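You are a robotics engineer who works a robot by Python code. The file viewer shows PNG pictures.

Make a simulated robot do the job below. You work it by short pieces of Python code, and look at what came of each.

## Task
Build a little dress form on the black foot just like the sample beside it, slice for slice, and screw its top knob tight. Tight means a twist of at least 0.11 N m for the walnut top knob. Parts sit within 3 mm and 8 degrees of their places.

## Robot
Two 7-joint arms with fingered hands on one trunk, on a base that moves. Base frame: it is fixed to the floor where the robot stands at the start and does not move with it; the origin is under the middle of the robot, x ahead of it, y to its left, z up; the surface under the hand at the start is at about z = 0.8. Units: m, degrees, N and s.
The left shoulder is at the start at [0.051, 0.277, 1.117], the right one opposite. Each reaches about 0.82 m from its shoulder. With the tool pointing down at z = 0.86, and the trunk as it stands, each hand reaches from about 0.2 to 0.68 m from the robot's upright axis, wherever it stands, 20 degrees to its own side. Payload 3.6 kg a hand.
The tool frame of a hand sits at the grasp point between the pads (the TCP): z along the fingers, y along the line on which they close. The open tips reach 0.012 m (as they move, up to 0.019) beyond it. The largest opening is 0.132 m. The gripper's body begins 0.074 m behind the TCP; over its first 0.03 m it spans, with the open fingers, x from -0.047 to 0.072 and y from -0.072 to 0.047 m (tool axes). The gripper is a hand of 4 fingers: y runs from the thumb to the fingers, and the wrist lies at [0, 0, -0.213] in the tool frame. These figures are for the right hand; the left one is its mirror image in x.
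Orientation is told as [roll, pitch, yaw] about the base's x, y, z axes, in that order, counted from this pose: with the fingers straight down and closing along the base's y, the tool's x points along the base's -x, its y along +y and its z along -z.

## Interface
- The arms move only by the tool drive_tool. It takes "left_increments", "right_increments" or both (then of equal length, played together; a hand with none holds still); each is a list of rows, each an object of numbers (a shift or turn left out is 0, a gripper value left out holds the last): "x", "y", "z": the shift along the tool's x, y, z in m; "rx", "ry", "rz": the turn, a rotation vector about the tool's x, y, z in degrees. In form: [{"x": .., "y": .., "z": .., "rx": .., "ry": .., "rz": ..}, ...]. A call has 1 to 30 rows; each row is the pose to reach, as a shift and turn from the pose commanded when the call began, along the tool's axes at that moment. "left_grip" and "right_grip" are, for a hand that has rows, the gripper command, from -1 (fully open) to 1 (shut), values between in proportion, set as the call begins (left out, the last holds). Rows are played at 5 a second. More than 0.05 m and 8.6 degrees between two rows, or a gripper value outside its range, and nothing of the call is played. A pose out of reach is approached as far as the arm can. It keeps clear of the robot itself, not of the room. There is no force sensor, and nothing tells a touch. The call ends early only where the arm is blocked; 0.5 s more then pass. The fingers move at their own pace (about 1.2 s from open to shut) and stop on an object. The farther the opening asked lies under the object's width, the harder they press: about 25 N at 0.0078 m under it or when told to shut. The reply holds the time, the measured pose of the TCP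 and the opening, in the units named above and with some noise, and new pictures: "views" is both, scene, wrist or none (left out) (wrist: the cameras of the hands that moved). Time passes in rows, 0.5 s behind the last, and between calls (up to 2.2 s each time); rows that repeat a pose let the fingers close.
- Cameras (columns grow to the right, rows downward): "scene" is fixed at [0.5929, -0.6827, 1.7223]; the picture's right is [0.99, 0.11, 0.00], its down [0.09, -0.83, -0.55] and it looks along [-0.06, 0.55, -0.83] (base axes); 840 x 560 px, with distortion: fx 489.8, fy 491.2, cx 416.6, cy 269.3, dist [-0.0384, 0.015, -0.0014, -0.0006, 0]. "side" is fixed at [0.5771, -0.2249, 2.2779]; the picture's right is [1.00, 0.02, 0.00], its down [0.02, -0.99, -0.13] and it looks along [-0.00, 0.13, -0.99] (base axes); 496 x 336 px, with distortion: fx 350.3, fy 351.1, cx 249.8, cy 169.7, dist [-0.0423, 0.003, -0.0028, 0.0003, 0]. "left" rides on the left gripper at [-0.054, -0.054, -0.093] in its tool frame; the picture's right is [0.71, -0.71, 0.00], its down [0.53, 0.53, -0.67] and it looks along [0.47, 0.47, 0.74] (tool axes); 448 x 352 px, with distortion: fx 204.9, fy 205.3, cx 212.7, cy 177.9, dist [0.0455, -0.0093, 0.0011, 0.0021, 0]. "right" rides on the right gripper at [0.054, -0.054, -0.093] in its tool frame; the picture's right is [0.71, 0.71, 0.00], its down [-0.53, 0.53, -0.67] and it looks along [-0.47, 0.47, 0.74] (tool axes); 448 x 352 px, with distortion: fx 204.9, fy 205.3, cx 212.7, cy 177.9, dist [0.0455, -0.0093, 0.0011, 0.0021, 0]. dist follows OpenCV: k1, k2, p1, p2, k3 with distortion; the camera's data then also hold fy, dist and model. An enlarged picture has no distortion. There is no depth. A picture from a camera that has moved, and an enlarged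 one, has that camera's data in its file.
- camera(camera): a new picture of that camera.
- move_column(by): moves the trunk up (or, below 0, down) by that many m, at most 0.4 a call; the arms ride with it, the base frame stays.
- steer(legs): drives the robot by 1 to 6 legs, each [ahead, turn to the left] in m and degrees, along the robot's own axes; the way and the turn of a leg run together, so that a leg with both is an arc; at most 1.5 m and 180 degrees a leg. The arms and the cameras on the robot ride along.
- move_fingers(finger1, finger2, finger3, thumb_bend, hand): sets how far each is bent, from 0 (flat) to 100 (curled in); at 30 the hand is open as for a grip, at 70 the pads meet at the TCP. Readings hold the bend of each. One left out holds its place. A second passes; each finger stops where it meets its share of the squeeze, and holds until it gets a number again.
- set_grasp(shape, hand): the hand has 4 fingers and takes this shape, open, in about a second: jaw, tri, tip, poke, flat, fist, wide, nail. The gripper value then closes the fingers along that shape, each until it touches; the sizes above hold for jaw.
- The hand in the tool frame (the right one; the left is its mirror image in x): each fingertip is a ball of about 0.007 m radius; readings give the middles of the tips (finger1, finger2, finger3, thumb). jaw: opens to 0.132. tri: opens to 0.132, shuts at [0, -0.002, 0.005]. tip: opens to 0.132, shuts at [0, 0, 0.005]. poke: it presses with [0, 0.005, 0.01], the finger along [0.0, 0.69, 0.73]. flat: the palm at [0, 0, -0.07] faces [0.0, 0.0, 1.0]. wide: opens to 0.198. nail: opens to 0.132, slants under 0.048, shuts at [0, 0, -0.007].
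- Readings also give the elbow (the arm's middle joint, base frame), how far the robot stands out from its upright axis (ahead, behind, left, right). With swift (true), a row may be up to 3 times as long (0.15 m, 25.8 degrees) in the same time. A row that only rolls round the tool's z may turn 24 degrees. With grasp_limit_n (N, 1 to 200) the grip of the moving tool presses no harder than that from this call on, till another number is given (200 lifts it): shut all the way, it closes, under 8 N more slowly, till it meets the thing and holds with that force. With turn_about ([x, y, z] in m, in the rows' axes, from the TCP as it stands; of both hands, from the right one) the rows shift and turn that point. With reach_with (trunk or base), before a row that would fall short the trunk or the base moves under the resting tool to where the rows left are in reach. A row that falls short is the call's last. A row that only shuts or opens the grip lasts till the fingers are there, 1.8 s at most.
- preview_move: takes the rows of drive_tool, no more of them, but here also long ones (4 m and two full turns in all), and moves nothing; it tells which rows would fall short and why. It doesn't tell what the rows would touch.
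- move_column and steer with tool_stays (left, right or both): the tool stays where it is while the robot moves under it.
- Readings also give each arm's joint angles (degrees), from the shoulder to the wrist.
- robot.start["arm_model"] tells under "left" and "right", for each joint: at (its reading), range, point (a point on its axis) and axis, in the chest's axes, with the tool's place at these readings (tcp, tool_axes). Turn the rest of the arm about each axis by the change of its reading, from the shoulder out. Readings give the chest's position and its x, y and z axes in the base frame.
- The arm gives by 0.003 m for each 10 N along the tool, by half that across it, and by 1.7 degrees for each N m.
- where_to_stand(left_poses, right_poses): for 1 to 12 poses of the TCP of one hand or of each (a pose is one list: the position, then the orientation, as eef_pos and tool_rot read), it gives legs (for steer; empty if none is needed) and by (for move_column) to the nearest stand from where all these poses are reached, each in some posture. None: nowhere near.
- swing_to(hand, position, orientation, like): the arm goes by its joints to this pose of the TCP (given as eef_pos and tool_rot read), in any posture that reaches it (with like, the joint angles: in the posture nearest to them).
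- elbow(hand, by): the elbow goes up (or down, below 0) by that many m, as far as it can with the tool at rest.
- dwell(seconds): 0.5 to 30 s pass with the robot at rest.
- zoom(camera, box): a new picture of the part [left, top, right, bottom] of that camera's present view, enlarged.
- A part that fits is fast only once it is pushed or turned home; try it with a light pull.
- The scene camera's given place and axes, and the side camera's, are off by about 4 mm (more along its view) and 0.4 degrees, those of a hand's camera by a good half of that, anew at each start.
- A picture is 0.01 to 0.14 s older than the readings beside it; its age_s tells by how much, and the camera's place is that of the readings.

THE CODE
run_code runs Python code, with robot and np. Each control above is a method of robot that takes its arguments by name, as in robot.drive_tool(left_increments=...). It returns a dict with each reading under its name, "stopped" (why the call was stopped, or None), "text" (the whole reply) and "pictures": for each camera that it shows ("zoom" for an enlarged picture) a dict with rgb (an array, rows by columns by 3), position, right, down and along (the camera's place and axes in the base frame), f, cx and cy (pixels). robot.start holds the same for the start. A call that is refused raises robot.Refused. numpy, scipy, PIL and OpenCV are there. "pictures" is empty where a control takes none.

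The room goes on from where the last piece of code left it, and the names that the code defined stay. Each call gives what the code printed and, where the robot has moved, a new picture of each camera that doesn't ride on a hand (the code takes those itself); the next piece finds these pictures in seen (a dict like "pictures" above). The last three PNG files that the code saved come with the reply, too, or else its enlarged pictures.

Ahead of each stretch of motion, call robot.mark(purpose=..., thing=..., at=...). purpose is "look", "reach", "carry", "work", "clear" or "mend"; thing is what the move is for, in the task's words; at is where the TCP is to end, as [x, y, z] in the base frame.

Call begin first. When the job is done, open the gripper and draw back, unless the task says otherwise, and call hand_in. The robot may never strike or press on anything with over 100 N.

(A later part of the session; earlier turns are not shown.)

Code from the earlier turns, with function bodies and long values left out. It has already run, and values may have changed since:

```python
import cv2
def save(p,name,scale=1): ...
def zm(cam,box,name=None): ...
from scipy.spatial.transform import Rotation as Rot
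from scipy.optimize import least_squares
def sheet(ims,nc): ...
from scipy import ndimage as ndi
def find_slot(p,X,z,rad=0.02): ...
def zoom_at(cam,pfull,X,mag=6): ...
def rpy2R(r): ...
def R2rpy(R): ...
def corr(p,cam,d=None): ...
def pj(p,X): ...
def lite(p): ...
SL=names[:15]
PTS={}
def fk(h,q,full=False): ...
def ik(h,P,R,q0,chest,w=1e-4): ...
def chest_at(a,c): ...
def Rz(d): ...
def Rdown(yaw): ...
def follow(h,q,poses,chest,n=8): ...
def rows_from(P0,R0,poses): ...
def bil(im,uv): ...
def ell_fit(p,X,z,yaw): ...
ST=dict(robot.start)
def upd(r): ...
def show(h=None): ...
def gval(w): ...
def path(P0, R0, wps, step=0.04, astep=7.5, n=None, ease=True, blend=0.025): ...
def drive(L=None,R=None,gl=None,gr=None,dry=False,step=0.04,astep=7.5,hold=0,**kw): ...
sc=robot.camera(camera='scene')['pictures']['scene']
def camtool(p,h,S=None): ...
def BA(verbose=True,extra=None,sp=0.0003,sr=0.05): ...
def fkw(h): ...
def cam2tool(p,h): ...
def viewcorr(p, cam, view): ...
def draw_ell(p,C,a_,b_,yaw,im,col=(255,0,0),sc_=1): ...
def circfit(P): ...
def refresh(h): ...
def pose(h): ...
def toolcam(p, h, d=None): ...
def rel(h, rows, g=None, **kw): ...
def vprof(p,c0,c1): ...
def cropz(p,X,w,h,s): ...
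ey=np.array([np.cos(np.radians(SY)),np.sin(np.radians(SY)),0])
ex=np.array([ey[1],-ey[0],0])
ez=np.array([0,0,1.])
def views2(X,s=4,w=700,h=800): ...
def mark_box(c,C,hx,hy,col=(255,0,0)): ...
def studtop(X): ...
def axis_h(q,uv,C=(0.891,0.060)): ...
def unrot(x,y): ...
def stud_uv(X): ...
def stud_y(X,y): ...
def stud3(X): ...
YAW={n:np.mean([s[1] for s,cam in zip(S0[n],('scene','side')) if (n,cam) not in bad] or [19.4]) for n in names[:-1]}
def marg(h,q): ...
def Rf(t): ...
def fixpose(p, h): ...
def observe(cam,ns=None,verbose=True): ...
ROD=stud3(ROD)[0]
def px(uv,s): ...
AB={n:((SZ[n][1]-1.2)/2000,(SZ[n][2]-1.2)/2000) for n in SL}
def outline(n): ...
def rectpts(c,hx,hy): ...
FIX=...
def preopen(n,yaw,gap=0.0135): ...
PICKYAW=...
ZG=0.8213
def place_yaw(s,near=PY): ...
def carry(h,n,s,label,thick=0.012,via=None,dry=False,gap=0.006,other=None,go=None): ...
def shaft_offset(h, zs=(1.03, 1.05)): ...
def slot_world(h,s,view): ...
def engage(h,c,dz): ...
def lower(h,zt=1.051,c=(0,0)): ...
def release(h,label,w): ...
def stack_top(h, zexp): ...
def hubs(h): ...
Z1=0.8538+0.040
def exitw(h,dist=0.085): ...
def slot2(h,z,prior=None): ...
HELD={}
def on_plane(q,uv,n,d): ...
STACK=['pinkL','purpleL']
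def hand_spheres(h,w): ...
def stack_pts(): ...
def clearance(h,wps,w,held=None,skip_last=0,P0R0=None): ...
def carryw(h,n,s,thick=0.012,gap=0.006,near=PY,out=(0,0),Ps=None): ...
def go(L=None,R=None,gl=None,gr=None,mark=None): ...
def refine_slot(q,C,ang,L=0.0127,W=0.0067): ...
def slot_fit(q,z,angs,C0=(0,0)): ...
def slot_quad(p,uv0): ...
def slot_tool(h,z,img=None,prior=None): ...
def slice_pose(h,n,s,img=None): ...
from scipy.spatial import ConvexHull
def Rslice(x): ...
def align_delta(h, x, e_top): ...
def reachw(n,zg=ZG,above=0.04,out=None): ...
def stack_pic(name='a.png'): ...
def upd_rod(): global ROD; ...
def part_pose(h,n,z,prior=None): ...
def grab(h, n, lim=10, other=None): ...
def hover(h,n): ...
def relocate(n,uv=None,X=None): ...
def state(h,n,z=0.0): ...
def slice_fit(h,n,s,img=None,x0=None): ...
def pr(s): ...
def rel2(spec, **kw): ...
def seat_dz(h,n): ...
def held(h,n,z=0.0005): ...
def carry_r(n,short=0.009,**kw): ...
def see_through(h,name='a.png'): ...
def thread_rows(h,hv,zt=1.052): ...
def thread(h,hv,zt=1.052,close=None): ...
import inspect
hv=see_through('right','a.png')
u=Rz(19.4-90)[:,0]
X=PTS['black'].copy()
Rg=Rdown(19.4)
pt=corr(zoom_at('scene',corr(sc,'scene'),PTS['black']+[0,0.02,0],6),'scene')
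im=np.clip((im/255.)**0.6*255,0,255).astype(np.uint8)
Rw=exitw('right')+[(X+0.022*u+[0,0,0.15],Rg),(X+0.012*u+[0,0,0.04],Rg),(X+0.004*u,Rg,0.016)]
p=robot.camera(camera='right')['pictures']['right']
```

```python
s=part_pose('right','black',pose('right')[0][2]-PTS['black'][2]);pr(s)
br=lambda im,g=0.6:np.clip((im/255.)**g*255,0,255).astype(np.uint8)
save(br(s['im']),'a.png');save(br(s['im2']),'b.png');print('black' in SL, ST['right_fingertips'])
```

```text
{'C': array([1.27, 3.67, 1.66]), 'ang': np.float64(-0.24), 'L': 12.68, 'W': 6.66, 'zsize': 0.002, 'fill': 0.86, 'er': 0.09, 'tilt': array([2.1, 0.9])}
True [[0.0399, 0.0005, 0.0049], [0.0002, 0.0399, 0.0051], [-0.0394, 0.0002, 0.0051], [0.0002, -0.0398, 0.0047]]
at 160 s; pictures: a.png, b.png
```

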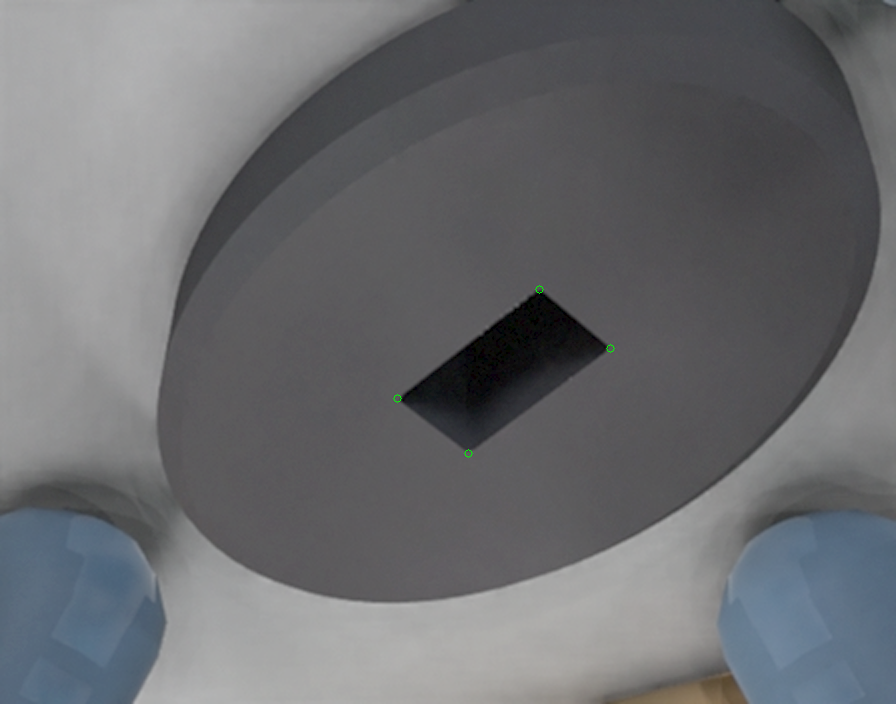

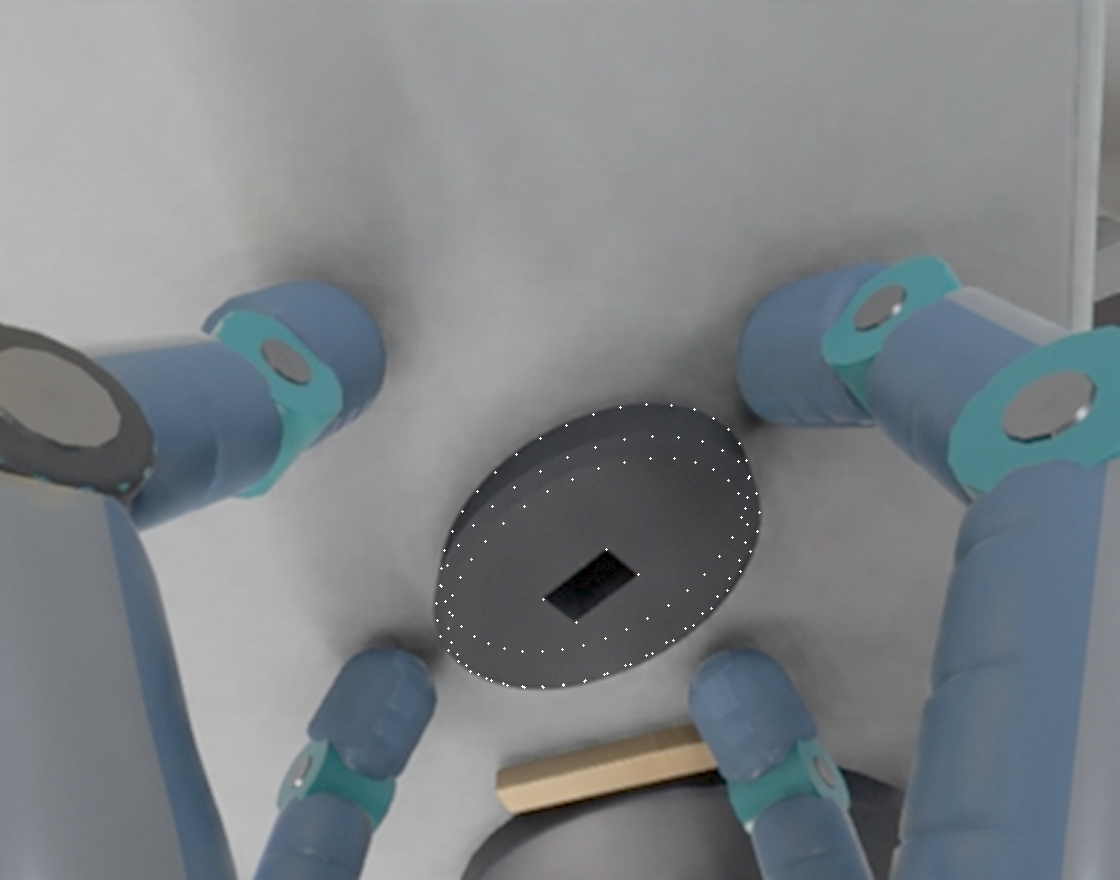

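```python
P,R=pose('right');d=R@np.array([0.0012,0.003,0.0014])
robot.mark(purpose='reach',thing='black slice',at=list(map(float,P+d)))
rel2({'right':([(d,)]*6,1)},grasp_limit_n=7);show('right');print(ST['right_fingertips'])
s=part_pose('right','black',0.0005);pr(s);save(br(s['im2']),'b.png')
```

```text
right [0.5064, -0.1897, 0.8228] [-0.1, -0.4, 19.6] w 0.0391 jaw bend [53.0, 58.0, 56.0, 61.0] q [67.5, 52.0, -88.3, 119.8, 68.5, -72.1, -24.6]
t 162.0 stopped None base [0.1597, -0.0037, -0.1] chest [0.1634, 0.0013, 1.1804]
[[0.0341, 0.0004, 0.005], [0.0, 0.0261, 0.0043], [-0.0321, -0.0005, 0.0059], [-0.0012, -0.0209, 0.0063]]
{'C': array([ 2.43, -0.03,  0.24]), 'ang': np.float64(0.98), 'L': 12.46, 'W': 6.56, 'zsize': 0.0023, 'fill': 0.86, 'er': 0.13, 'tilt': array([1.2, 1.1])}
at 162 s; pictures: scene, side, b.png
```

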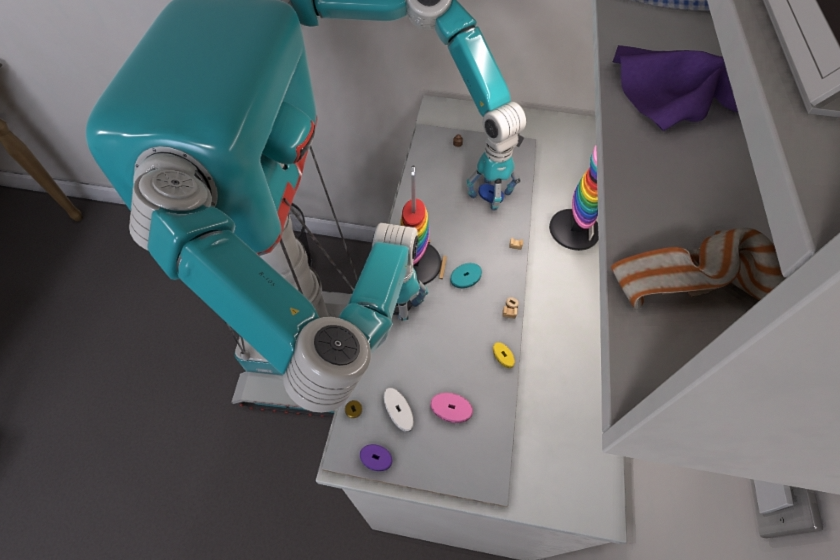

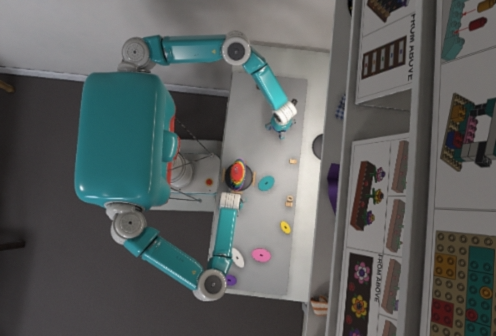

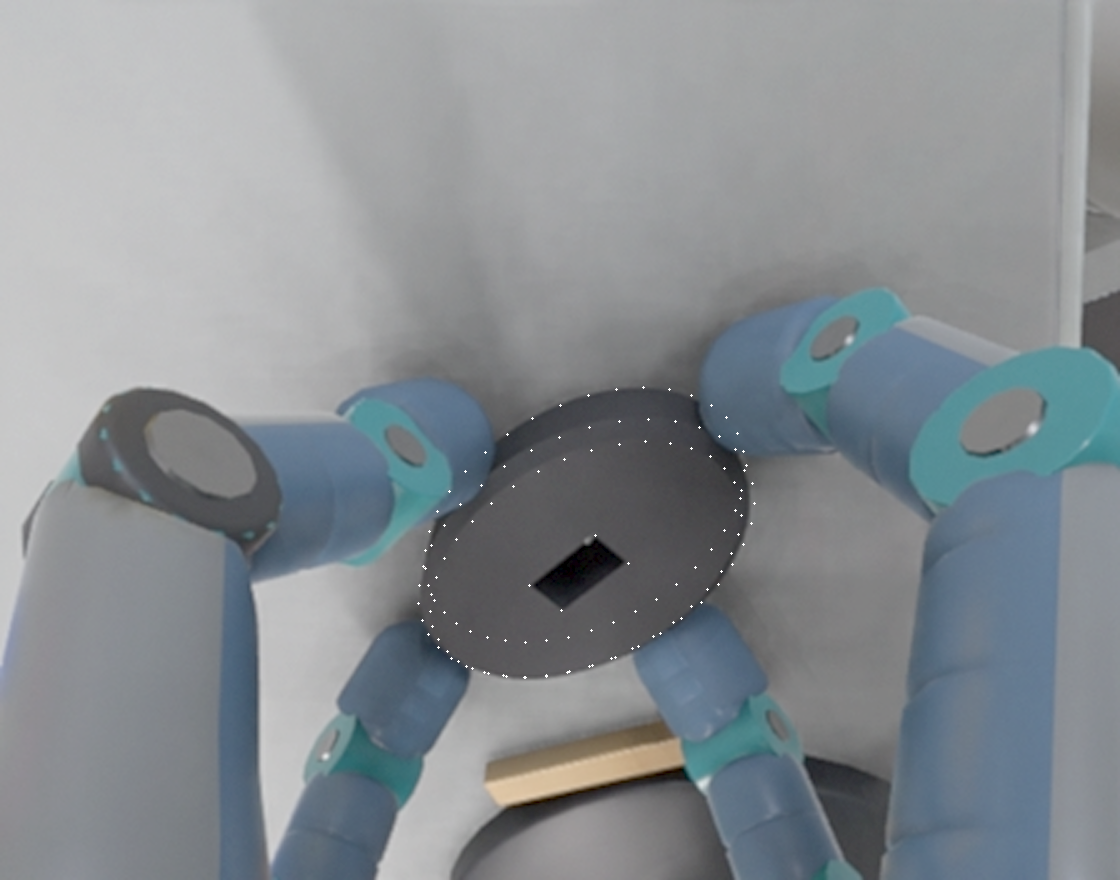

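```python
P,R=pose('right');robot.mark(purpose='carry',thing='black slice',at=list(map(float,P+[0,0,0.015]+0.008*u)))
rel2({'right':([([0,0,0.006]+0.001*u,),([0,0,0.015]+0.008*u,)],None)});show('right');print(ST['right_fingertips'])
s=held('right','black',0.002);save(br(s['im2']),'b.png');save(br(s['im']),'a.png')
```

```text
right [0.5086, -0.1969, 0.8359] [0.0, -0.4, 19.7] w 0.0393 jaw bend [54.0, 59.0, 56.0, 60.0] q [68.5, 54.2, -87.5, 121.0, 70.5, -72.5, -25.9]
t 162.9 stopped None base [0.1597, -0.0037, -0.1] chest [0.1637, 0.0012, 1.1804]
[[0.034, 0.0005, 0.0042], [-0.0003, 0.0255, 0.0043], [-0.0301, -0.0003, 0.0053], [0.0, -0.0218, 0.0047]]
black t 162.9 z 0.8352 w 0.0393 r [0.034, 0.0255, 0.0301, 0.0218]
{'C': array([ 2.65, -0.23, -0.49]), 'ang': np.float64(1.63), 'L': 12.69, 'W': 6.62, 'zsize': 0.0025, 'fill': 0.86, 'er': 0.16, 'tilt': array([1.9, 2.1])}
at 163 s; pictures: scene, side, b.png, a.png
```

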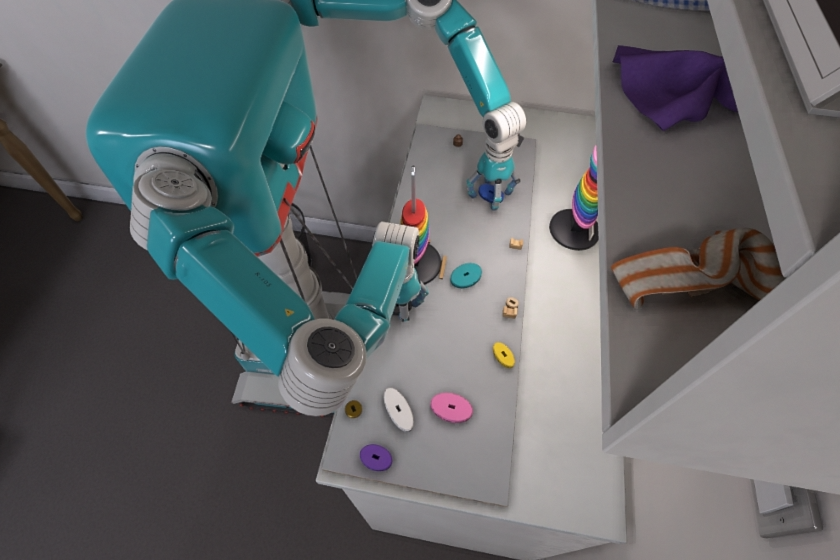

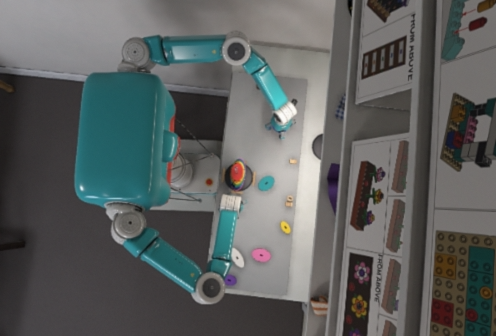

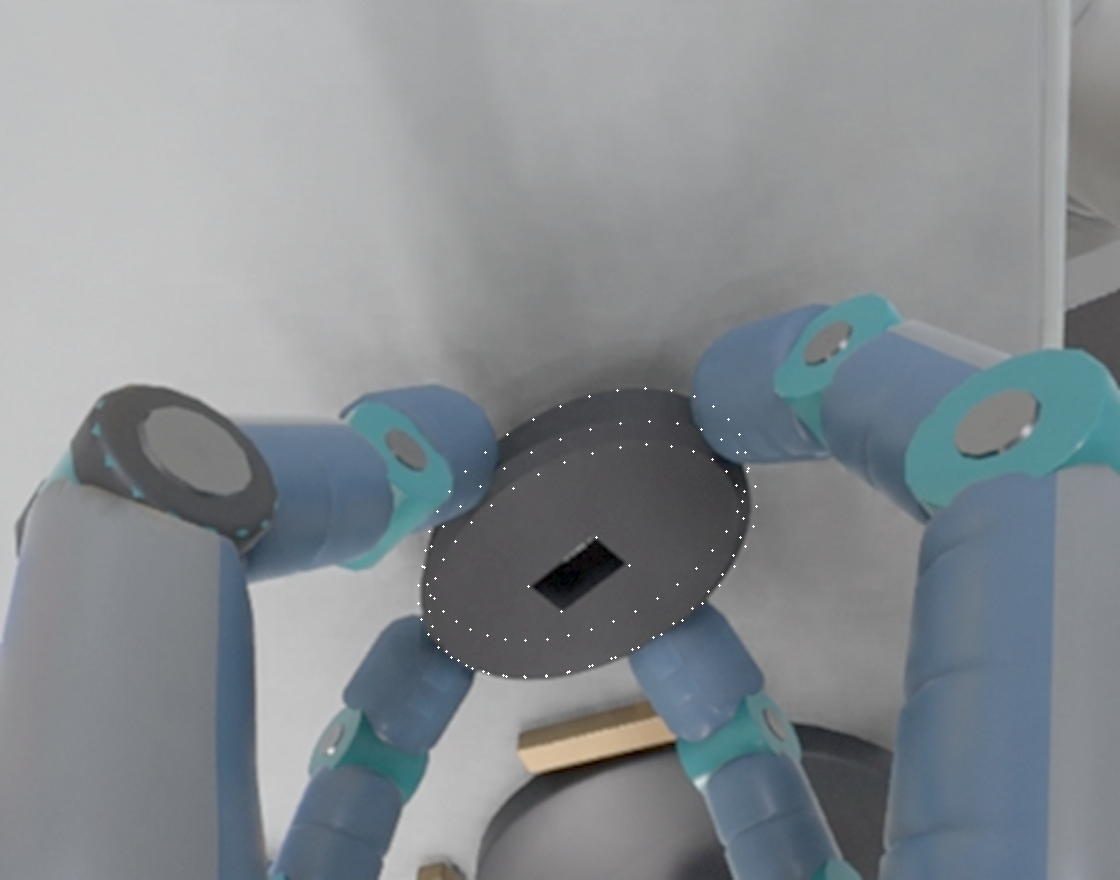

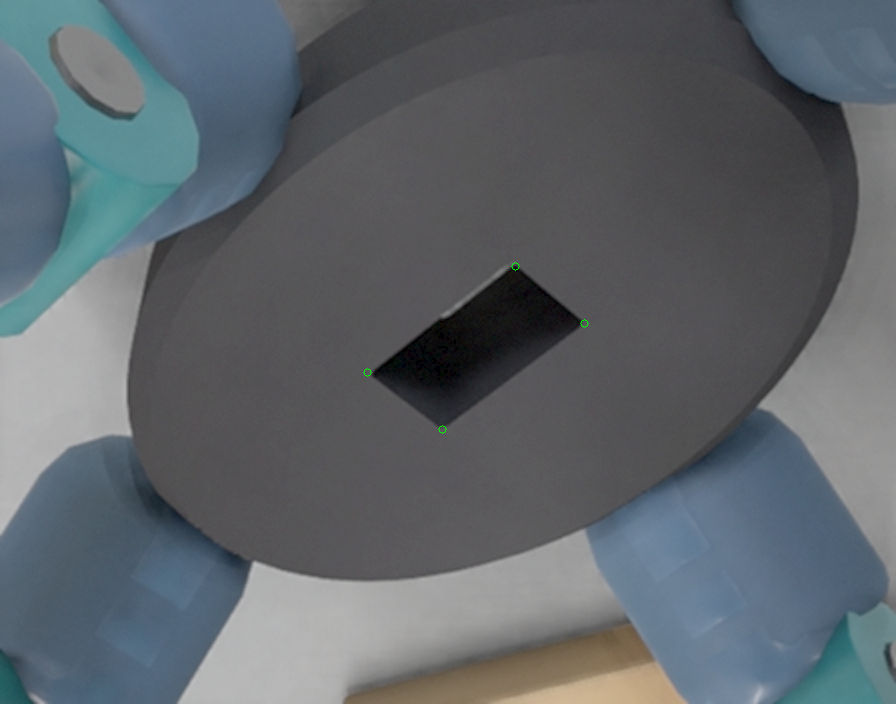

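```python
def slice_fit(h,n,s,img=None,x0=None):
    p=zm(h,[100,20,324,240]);q=toolcam(p,h);a,b=AB[n];f0=ndi.gaussian_filter(p['rgb'].astype(float),(0.6,0.6,0))+12
    lf=np.log(f0);ch=lf-lf.mean(2,keepdims=True);f=np.dstack([ch*1.5,lf.mean(2)*(1.0 if n in('black','white') else 0.35)])
    # finger pads (grey-blue) are left out for the grey slices
    fing=ndi.binary_dilation((lf[...,2]-lf[...,0])>0.22,iterations=5) if n in('black','white') else np.zeros(lf.shape[:2],bool)
    t=np.linspace(0,2*np.pi,120,endpoint=False)
    M=np.vstack([np.c_[(a-da)*np.cos(t),(b-da)*np.sin(t),0*t+dz] for dz,da in((0,0.002),(0.002,0),(0.010,0))])
    Sq=np.array([[sx*0.00635,sy*0.00335,0] for sx,sy in((1,1),(1,-1),(-1,-1),(-1,1))])
    o=s['q']['position'];ray=(s['C']-o)/(s['C'][2]-o[2])
    def full(y): return np.r_[o+ray*(y[0]-o[2]),y[1],y[2],y[3]]
    def T(x,X): return Rot.from_rotvec([x[3],x[4],0]).apply(X@Rz(x[5]).T)+x[:3]
    y=np.array([s['C'][2],0,0,s['ang']])
    for rng in (7,4,2,2):
        U=pj(q,T(full(y),M));hv=ConvexHull(U).vertices;Hh=U[hv];tg=np.roll(Hh,-1,0)-np.roll(Hh,1,0);N=np.c_[tg[:,1],-tg[:,0]];N/=np.linalg.norm(N,axis=1,keepdims=True)
        ss=np.arange(-rng-1,rng+1.01,0.25);g=np.linalg.norm(np.gradient(bil(f,Hh[:,None]+ss[None,:,None]*N[:,None]),axis=1),axis=2);j=g[:,4:-4].argmax(1)+4
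        E=Hh+ss[j][:,None]*N;w=np.clip(g[np.arange(len(j)),j]/0.04,0,1)
        Ei=np.clip(np.rint(E).astype(int),0,[fing.shape[1]-1,fing.shape[0]-1]);w=w*~fing[Ei[:,1],Ei[:,0]]
        def res(y): return np.r_[w*((pj(q,T(full(y),M[hv]))-E)*N).sum(1),(y[3]-s['ang'])*0.3,y[1]*5,y[2]*5]
        r=least_squares(res,y,x_scale=[.001,.01,.01,.5],loss='cauchy',f_scale=max(0.4,rng/4));y=r.x
    x=full(y)
    im=cv2.resize(p['rgb'],None,fx=2.5,fy=2.5,interpolation=cv2.INTER_CUBIC)
    for u_,v in pj(q,T(x,np.vstack([M[::3],Sq]))): cv2.circle(im,(int(2.5*u_+1),int(2.5*v+1)),1,(255,255,255) if n!='white' else (255,0,0),-1)
    s['im2']=im
    if img: save(im,img)
    return x,np.median(np.abs(r.fun[np.abs(r.fun)>0]))
for k in range(2): s=part_pose('right','black',0.002);pr(s)
HELD['right']=s;save(br(s['im2']),'b.png')
def carry_sq(n,near,short=0.045,gap=0.006,thick=0.012,mid=()):
    s=HELD['right'];P,R=pose('right');y=place_yaw(s,near);Rp=Rdown(y);C=s['C'].copy();zb=C[2]+thick;C[2]=0
    Ph=ROD-Rp@C+[0,0,zb+gap];dc=Rz(y+225)[:,0];rv=Rot.from_matrix(Rp@R.T).as_rotvec();Rf=lambda t:Rot.from_rotvec(rv*t).as_matrix()@R
    return [(np.array(m[0]),Rf(m[1])) for m in mid]+[(Ph+dc*0.085+[0,0,0.002],Rf(0.95)),(Ph+dc*short,Rp,0.025)]
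Rw=carry_sq('black',85.6,mid=[((0.514,-0.213,0.89),0.05),((0.545,-0.20,1.03),0.55)])
print(Rw[-1][0],clearance('right',Rw,0.046,held='black'));drive(None,Rw,dry=True)
```

```text
{'C': array([1.55, 0.93, 1.53]), 'ang': np.float64(-0.39), 'L': 12.69, 'W': 6.6, 'zsize': 0.0025, 'fill': 0.86, 'er': 0.1, 'tilt': array([2.4, 2. ])}
{'C': array([1.7 , 0.76, 1.24]), 'ang': np.float64(-0.56), 'L': 12.69, 'W': 6.61, 'zsize': 0.0025, 'fill': 0.86, 'er': 0.07, 'tilt': array([2.1, 2.5])}
[ 0.5549 -0.1067  1.1278] min clearance 16.1 mm at [ 0.51  -0.201  0.849]
12 rows: ['every row is in reach']
at 163 s; pictures: scene, side, b.png
```

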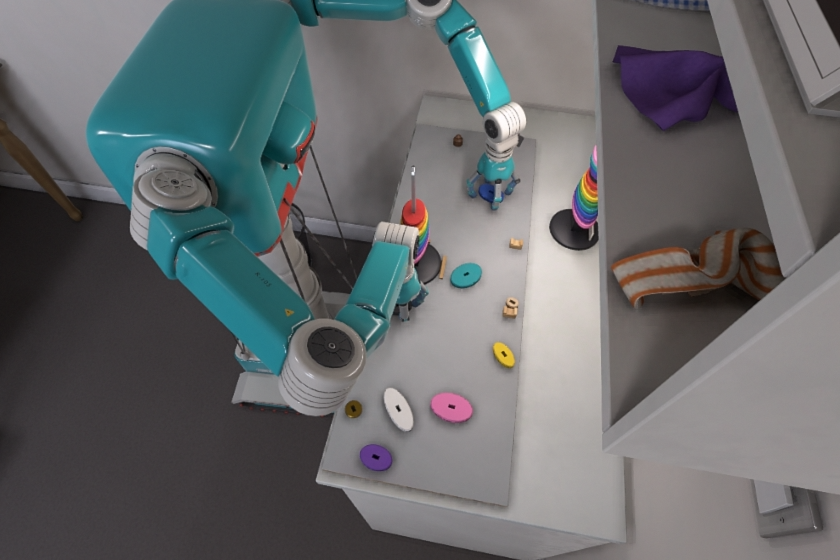

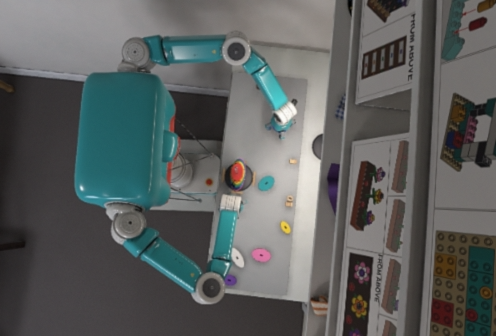

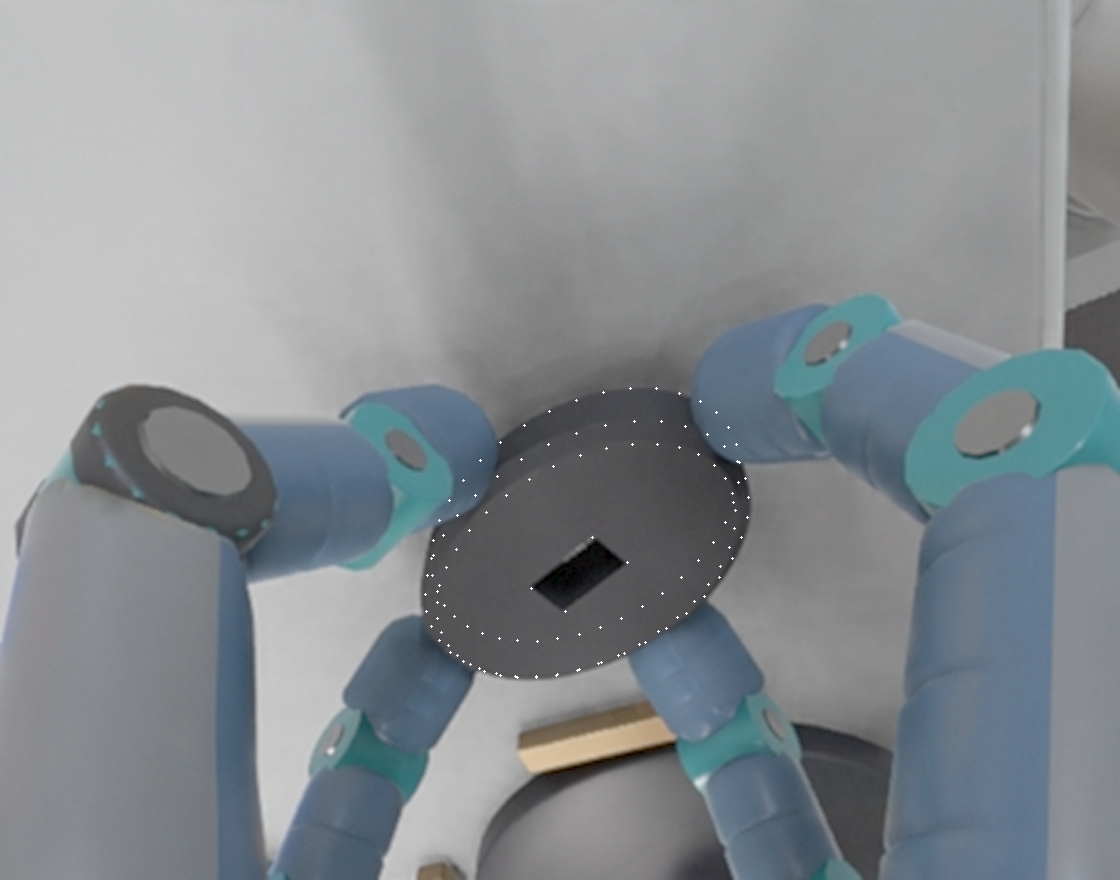

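```python
s=slot_tool('right',0.0017);pr(s);s['x']=np.r_[s['C'],0,0,s['ang']];HELD['right']=s
Rw=carry_sq('black',85.6,mid=[((0.514,-0.213,0.89),0.05),((0.545,-0.20,1.03),0.55)])
go(R=Rw,mark=('carry','black slice',Rw[-1][0]))
s=slot_tool('right',0.0017);pr(s);save(br(s['im']),'b.png')
hv=see_through('right','a.png')
p=zm('right',[100,60,324,260]);save(br(cv2.resize(p['rgb'],None,fx=2.5,fy=2.5,interpolation=cv2.INTER_CUBIC),0.7),'c.png')
```

```text
{'C': array([1.45, 1.03, 1.7 ]), 'ang': 1.41, 'L': 12.64, 'W': 6.57, 'zsize': 0.0026, 'fill': 0.86}
left [0.6919, 0.1475, 0.821] [0.1, 0.0, 101.1] w 0.0684 jaw bend [49.0, 49.0, 49.0, 49.0] q [91.3, 28.0, -114.9, 67.8, -67.7, 53.6, 60.3]
right [0.5585, -0.105, 1.1284] [-0.1, 0.3, 86.5] w 0.0393 jaw bend [54.0, 59.0, 56.0, 60.0] q [101.4, 46.8, -68.1, 103.8, 109.3, -96.8, -96.1]
t 166.1 stopped None base [0.1597, -0.0037, -0.1] chest [0.1638, 0.0011, 1.1802]
{'C': array([1.42, 0.86, 1.7 ]), 'ang': -0.35, 'L': 12.66, 'W': 6.79, 'zsize': 0.0015, 'fill': 0.78}
stud vs readings (ex,ey) mm 1.52 -0.42 score 0.23
turn [0.  0.  0.5] shift [-30.17  32.     0.  ]
at 166 s; pictures: scene, side, b.png, a.png, c.png
```

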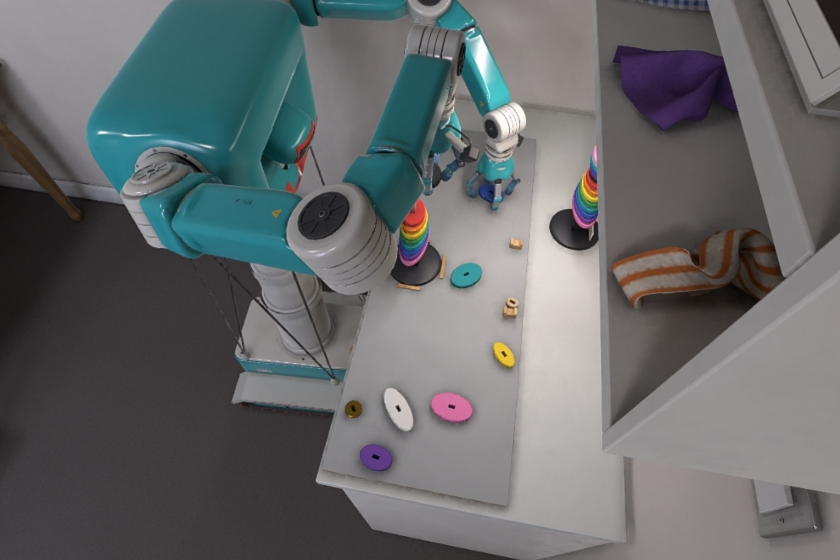

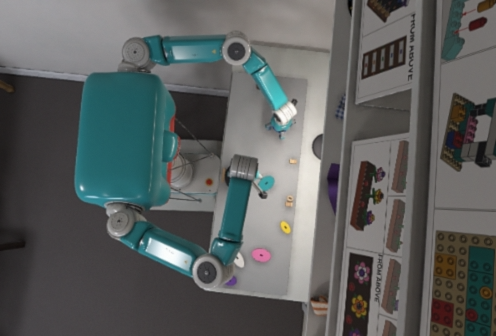

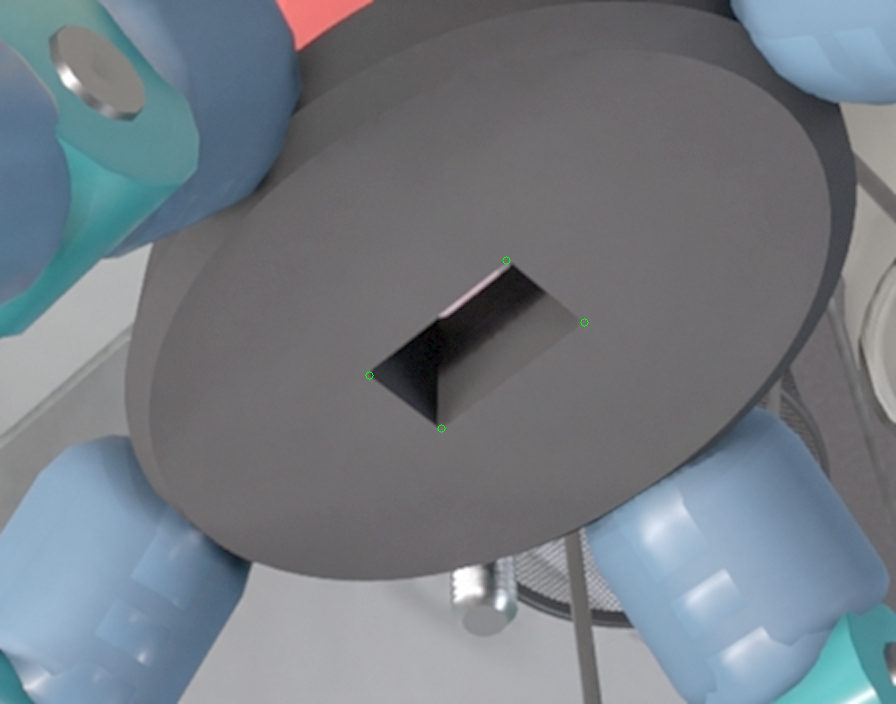

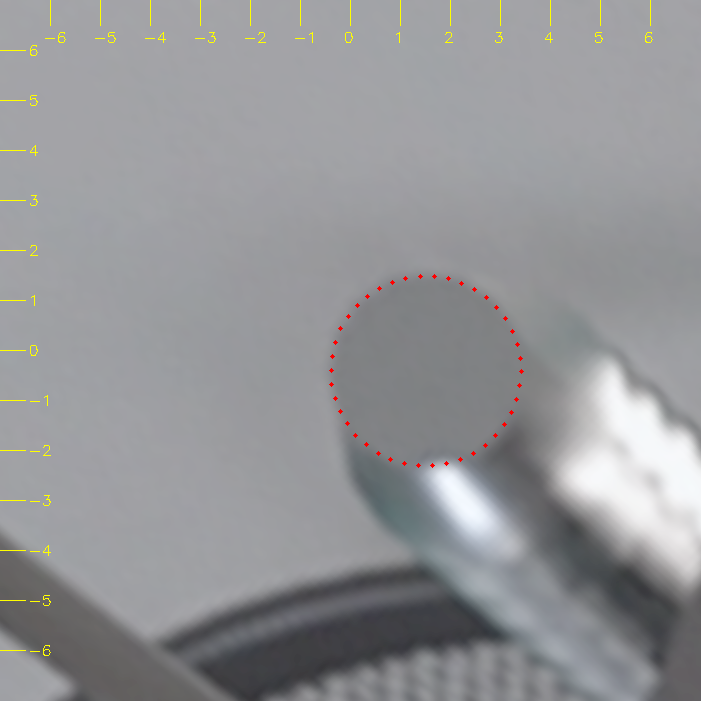

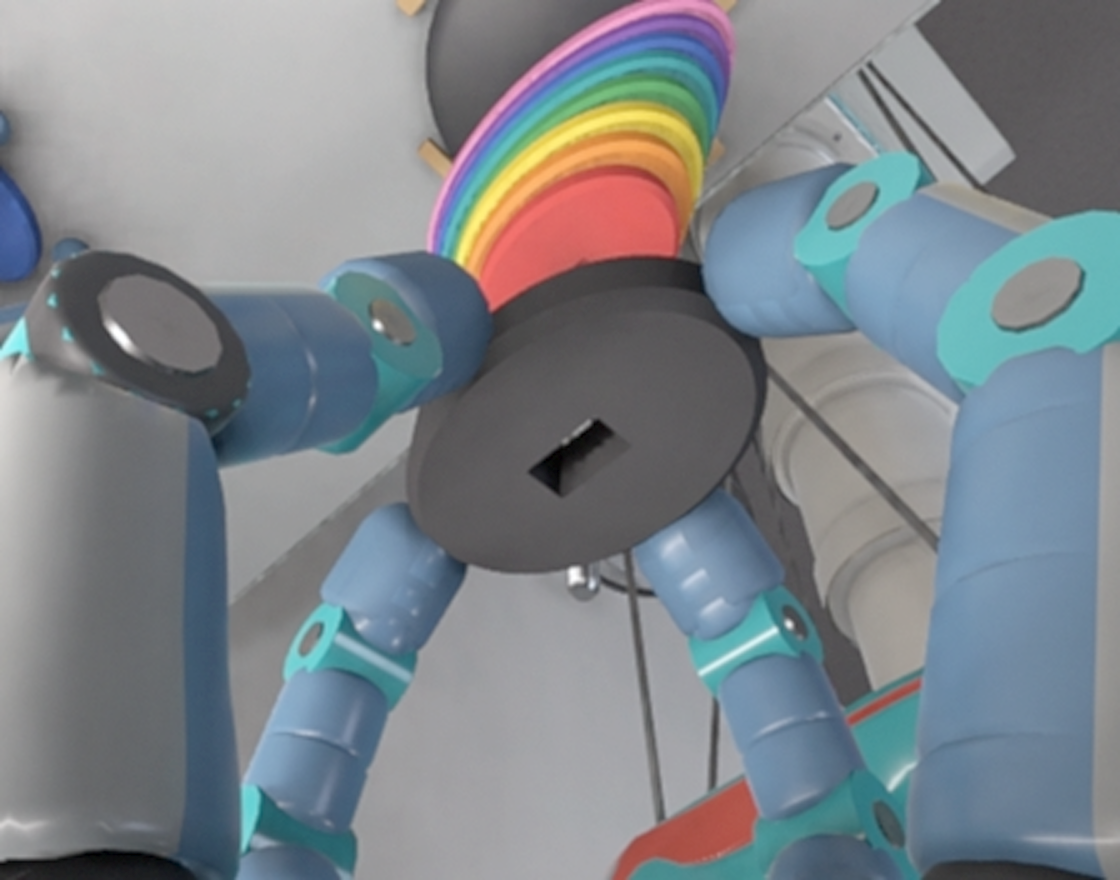

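```python
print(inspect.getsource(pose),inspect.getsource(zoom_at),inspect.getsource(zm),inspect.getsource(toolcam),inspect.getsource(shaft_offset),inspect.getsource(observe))
for k in range(4):
    r=upd(robot.camera(camera='right'));print(ST['time_s'],pose('right')[0],ST['right_tool_rot'])
    hv=see_through('right','a.png')
print(Rw[-1][0])
```

```text
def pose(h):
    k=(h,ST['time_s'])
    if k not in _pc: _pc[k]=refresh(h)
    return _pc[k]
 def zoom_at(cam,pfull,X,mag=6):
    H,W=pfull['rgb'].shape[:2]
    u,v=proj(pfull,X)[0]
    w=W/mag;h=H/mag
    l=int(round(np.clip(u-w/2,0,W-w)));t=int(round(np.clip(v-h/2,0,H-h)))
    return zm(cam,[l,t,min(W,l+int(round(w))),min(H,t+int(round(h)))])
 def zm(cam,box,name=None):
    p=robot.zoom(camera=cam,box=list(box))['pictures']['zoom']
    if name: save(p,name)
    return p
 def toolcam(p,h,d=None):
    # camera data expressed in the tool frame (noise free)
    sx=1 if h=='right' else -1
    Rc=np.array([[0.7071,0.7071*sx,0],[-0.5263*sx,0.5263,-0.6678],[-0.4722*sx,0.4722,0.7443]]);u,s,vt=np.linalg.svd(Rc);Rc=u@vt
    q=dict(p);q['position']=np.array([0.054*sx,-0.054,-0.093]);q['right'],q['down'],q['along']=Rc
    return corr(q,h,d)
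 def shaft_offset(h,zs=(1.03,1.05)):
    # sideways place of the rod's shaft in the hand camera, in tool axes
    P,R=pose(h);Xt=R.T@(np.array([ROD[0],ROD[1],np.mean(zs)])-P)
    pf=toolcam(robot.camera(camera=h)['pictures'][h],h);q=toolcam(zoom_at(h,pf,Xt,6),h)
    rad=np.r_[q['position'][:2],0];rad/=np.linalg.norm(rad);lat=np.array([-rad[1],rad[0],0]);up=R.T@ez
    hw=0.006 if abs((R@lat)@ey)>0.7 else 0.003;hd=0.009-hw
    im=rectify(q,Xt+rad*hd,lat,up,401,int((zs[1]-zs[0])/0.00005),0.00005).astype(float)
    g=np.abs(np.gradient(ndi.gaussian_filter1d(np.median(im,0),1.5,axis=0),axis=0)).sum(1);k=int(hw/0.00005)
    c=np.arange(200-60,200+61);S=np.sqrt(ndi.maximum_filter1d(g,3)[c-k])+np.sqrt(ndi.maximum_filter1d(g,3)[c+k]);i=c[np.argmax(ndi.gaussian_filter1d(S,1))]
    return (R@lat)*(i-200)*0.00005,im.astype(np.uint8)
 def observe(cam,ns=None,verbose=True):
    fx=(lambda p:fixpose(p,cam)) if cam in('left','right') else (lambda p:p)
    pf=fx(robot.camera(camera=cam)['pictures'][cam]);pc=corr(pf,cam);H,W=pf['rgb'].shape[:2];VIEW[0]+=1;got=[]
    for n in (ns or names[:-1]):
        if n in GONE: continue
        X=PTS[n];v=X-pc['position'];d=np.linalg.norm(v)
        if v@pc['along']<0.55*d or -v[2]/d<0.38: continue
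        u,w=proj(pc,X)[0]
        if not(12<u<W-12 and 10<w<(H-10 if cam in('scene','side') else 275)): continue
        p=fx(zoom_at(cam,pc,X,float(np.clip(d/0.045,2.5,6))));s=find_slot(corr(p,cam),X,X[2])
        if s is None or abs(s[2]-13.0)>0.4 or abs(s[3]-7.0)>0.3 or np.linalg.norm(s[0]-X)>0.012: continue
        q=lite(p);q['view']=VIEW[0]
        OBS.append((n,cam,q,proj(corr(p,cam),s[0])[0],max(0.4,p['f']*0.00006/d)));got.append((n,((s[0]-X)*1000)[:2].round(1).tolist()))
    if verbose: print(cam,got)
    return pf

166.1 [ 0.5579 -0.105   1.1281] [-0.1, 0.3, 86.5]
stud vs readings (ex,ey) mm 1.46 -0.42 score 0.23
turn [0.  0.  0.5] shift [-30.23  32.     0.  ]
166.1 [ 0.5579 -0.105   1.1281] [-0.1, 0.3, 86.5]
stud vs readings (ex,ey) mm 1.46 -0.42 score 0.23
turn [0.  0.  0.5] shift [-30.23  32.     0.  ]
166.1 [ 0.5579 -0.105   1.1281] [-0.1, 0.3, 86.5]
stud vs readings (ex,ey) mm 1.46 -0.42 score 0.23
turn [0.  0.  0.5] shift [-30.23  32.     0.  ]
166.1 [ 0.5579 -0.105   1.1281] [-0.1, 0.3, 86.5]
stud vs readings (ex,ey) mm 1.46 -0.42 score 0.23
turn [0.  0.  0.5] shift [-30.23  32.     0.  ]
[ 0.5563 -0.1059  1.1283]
at 166 s; pictures: a.png
```

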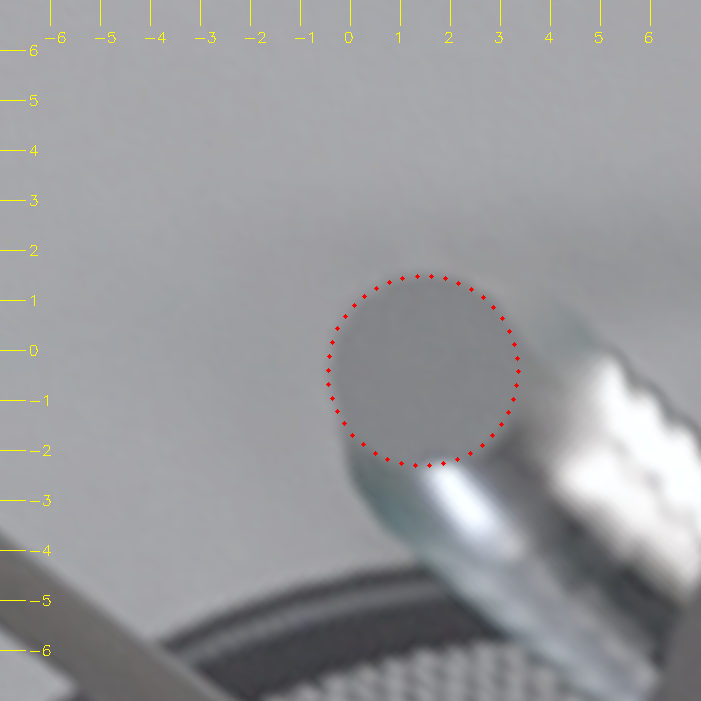

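```python
c=hv['c']-0.00025*ex+0.00025*ey;P=pose('right')[0]
robot.mark(purpose='carry',thing='black slice',at=list(map(float,P+c)))
rel2({'right':([(0.4*c,[0,0,0]),(0.85*c,[0,0,0]),(c,[0,0,0])],None)});show('right')
P,R=pose('right');print('slot-stud by readings',((P+R@HELD['right']['C']-ROD)*1000).round(2))
s=slot_tool('right',0.0017);pr(s)
p=zm('right',[130,20,294,200]);q=toolcam(p,'right');im=br(cv2.resize(p['rgb'],None,fx=2.5,fy=2.5,interpolation=cv2.INTER_CUBIC),0.7)
C=HELD['right']['C']
for z in np.arange(0.05,0.14,0.01):
    for sx in(-1,1):
        for sy in(-1,1):
            Xt=C+R.T@(sx*0.003*ex+sy*0.006*ey-z*ez);u_,v=pj(q,Xt)[0];cv2.circle(im,(int(2.5*u_+1),int(2.5*v+1)),2,(0,255,0),-1)
save(im,'a.png')
```

```text
right [0.5262, -0.0738, 1.1295] [0.0, 0.3, 86.9] w 0.0392 jaw bend [54.0, 59.0, 56.0, 60.0] q [103.2, 42.6, -67.5, 106.7, 110.4, -95.7, -89.0]
t 167.3 stopped None base [0.1597, -0.0037, -0.1] chest [0.1638, 0.0012, 1.1802]
slot-stud by readings [-0.98 -0.81 18.74]
{'C': array([ 3.74, -1.36,  1.7 ]), 'ang': 0.03, 'L': 12.17, 'W': 6.45, 'zsize': 0.0056, 'fill': 0.77}
at 167 s; pictures: scene, side, a.png
```

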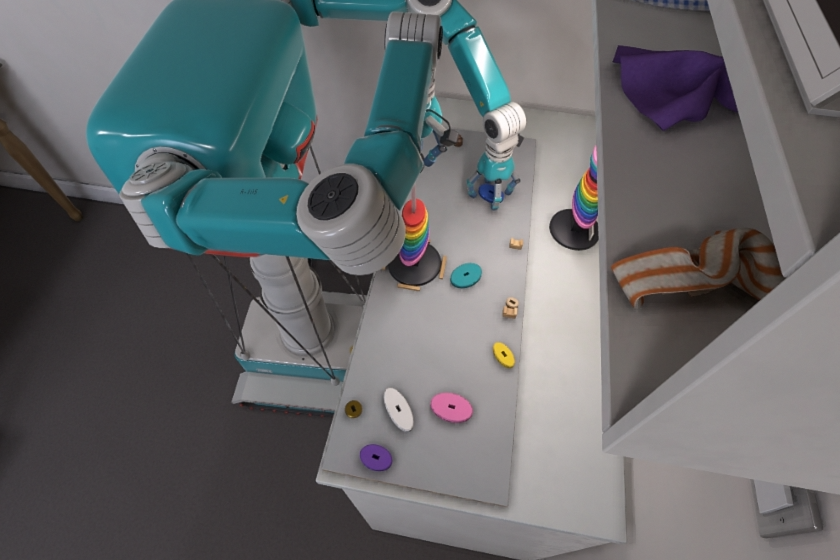

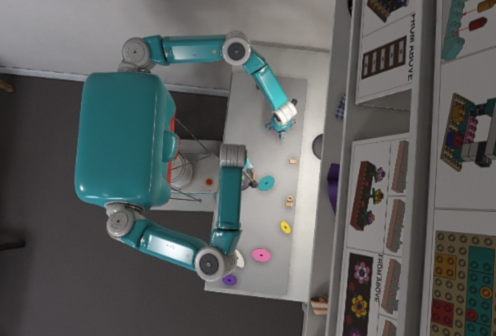

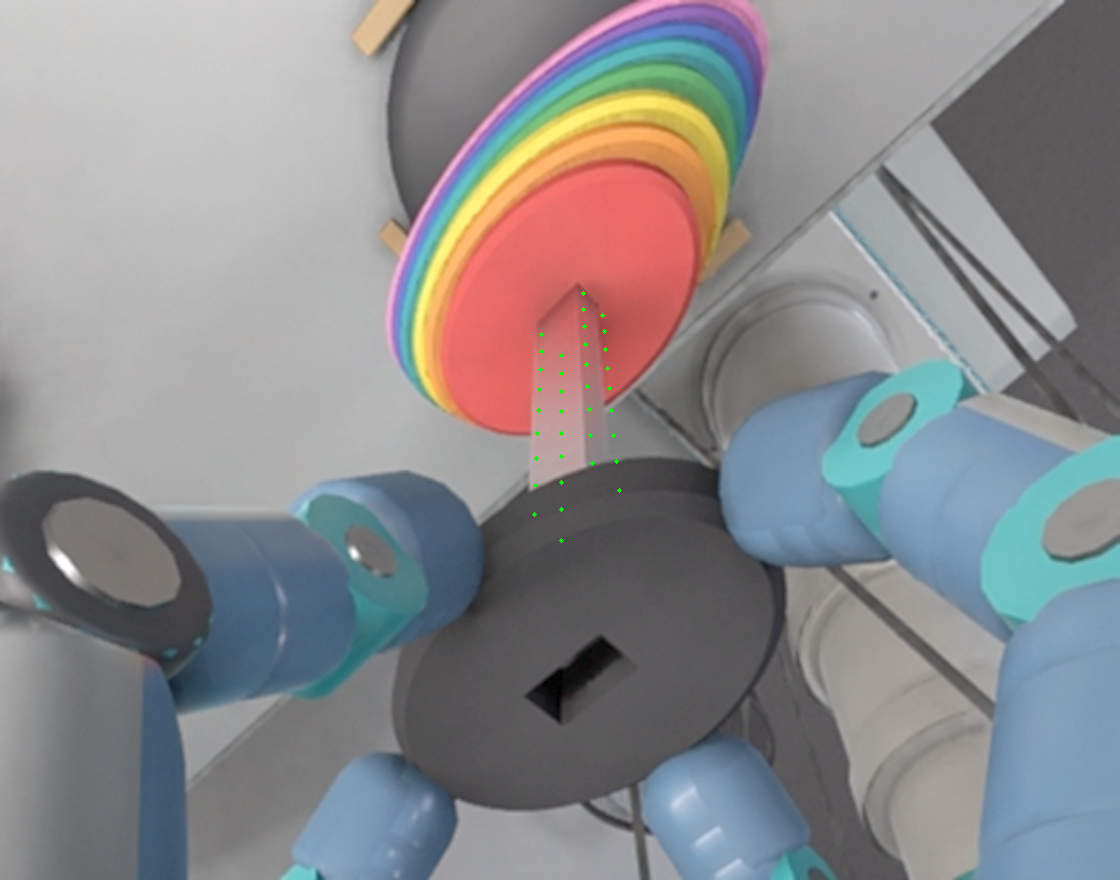

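```python
r=upd(robot.camera(camera='right'));print(ST['time_s'],pose('right')[0],ST['right_tool_rot'],ST['right_fingertips'])
s=slot_tool('right',0.0056);pr(s);save(br(s['im']),'b.png')
s2=part_pose('right','black',0.0056);pr(s2);save(br(s2['im2']),'c.png')
P,R=pose('right');Xr=np.array([ROD[0],ROD[1],Z1+0.012*len(STACK)])
pf=toolcam(robot.camera(camera='right')['pictures']['right'],'right');q=toolcam(zoom_at('right',pf,R.T@(Xr+[0,0,0.02]-P),5),'right')
im=br(cv2.resize(q['rgb'],None,fx=2.5,fy=2.5,interpolation=cv2.INTER_CUBIC),0.9)
for z in np.arange(0.0,0.08,0.01):
    for sx in(-1,1):
        for sy in(-1,1):
            u_,v=pj(q,R.T@(Xr+sx*0.003*ex+sy*0.006*ey+z*ez-P))[0];cv2.circle(im,(int(2.5*u_+1),int(2.5*v+1)),2,(0,255,0),-1)
a,b=AB['red']
for t in np.linspace(0,6.28,80):
    u_,v=pj(q,R.T@(Xr+(b-.002)*np.sin(t)*ex+(a-.002)*np.cos(t)*ey-P))[0];cv2.circle(im,(int(2.5*u_+1),int(2.5*v+1)),1,(255,255,255),-1)
save(im,'a.png');print(q['f'])
```

```text
167.3 [ 0.5252 -0.0733  1.129 ] [0.0, 0.3, 86.9] [[0.034, 0.0005, 0.0042], [-0.0003, 0.0255, 0.0043], [-0.0285, 0.0003, 0.0044], [0.0, -0.0218, 0.0047]]
{'C': array([1.71, 0.76, 5.6 ]), 'ang': -0.05, 'L': 12.68, 'W': 6.71, 'zsize': 0.0057, 'fill': 0.76}
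{'C': array([1.48, 1.01, 6.06]), 'ang': np.float64(-0.43), 'L': 12.68, 'W': 6.72, 'zsize': 0.0056, 'fill': 0.77, 'er': 0.08, 'tilt': array([1.1, 0.9])}
1024.7
at 167 s; pictures: b.png, c.png, a.png
```

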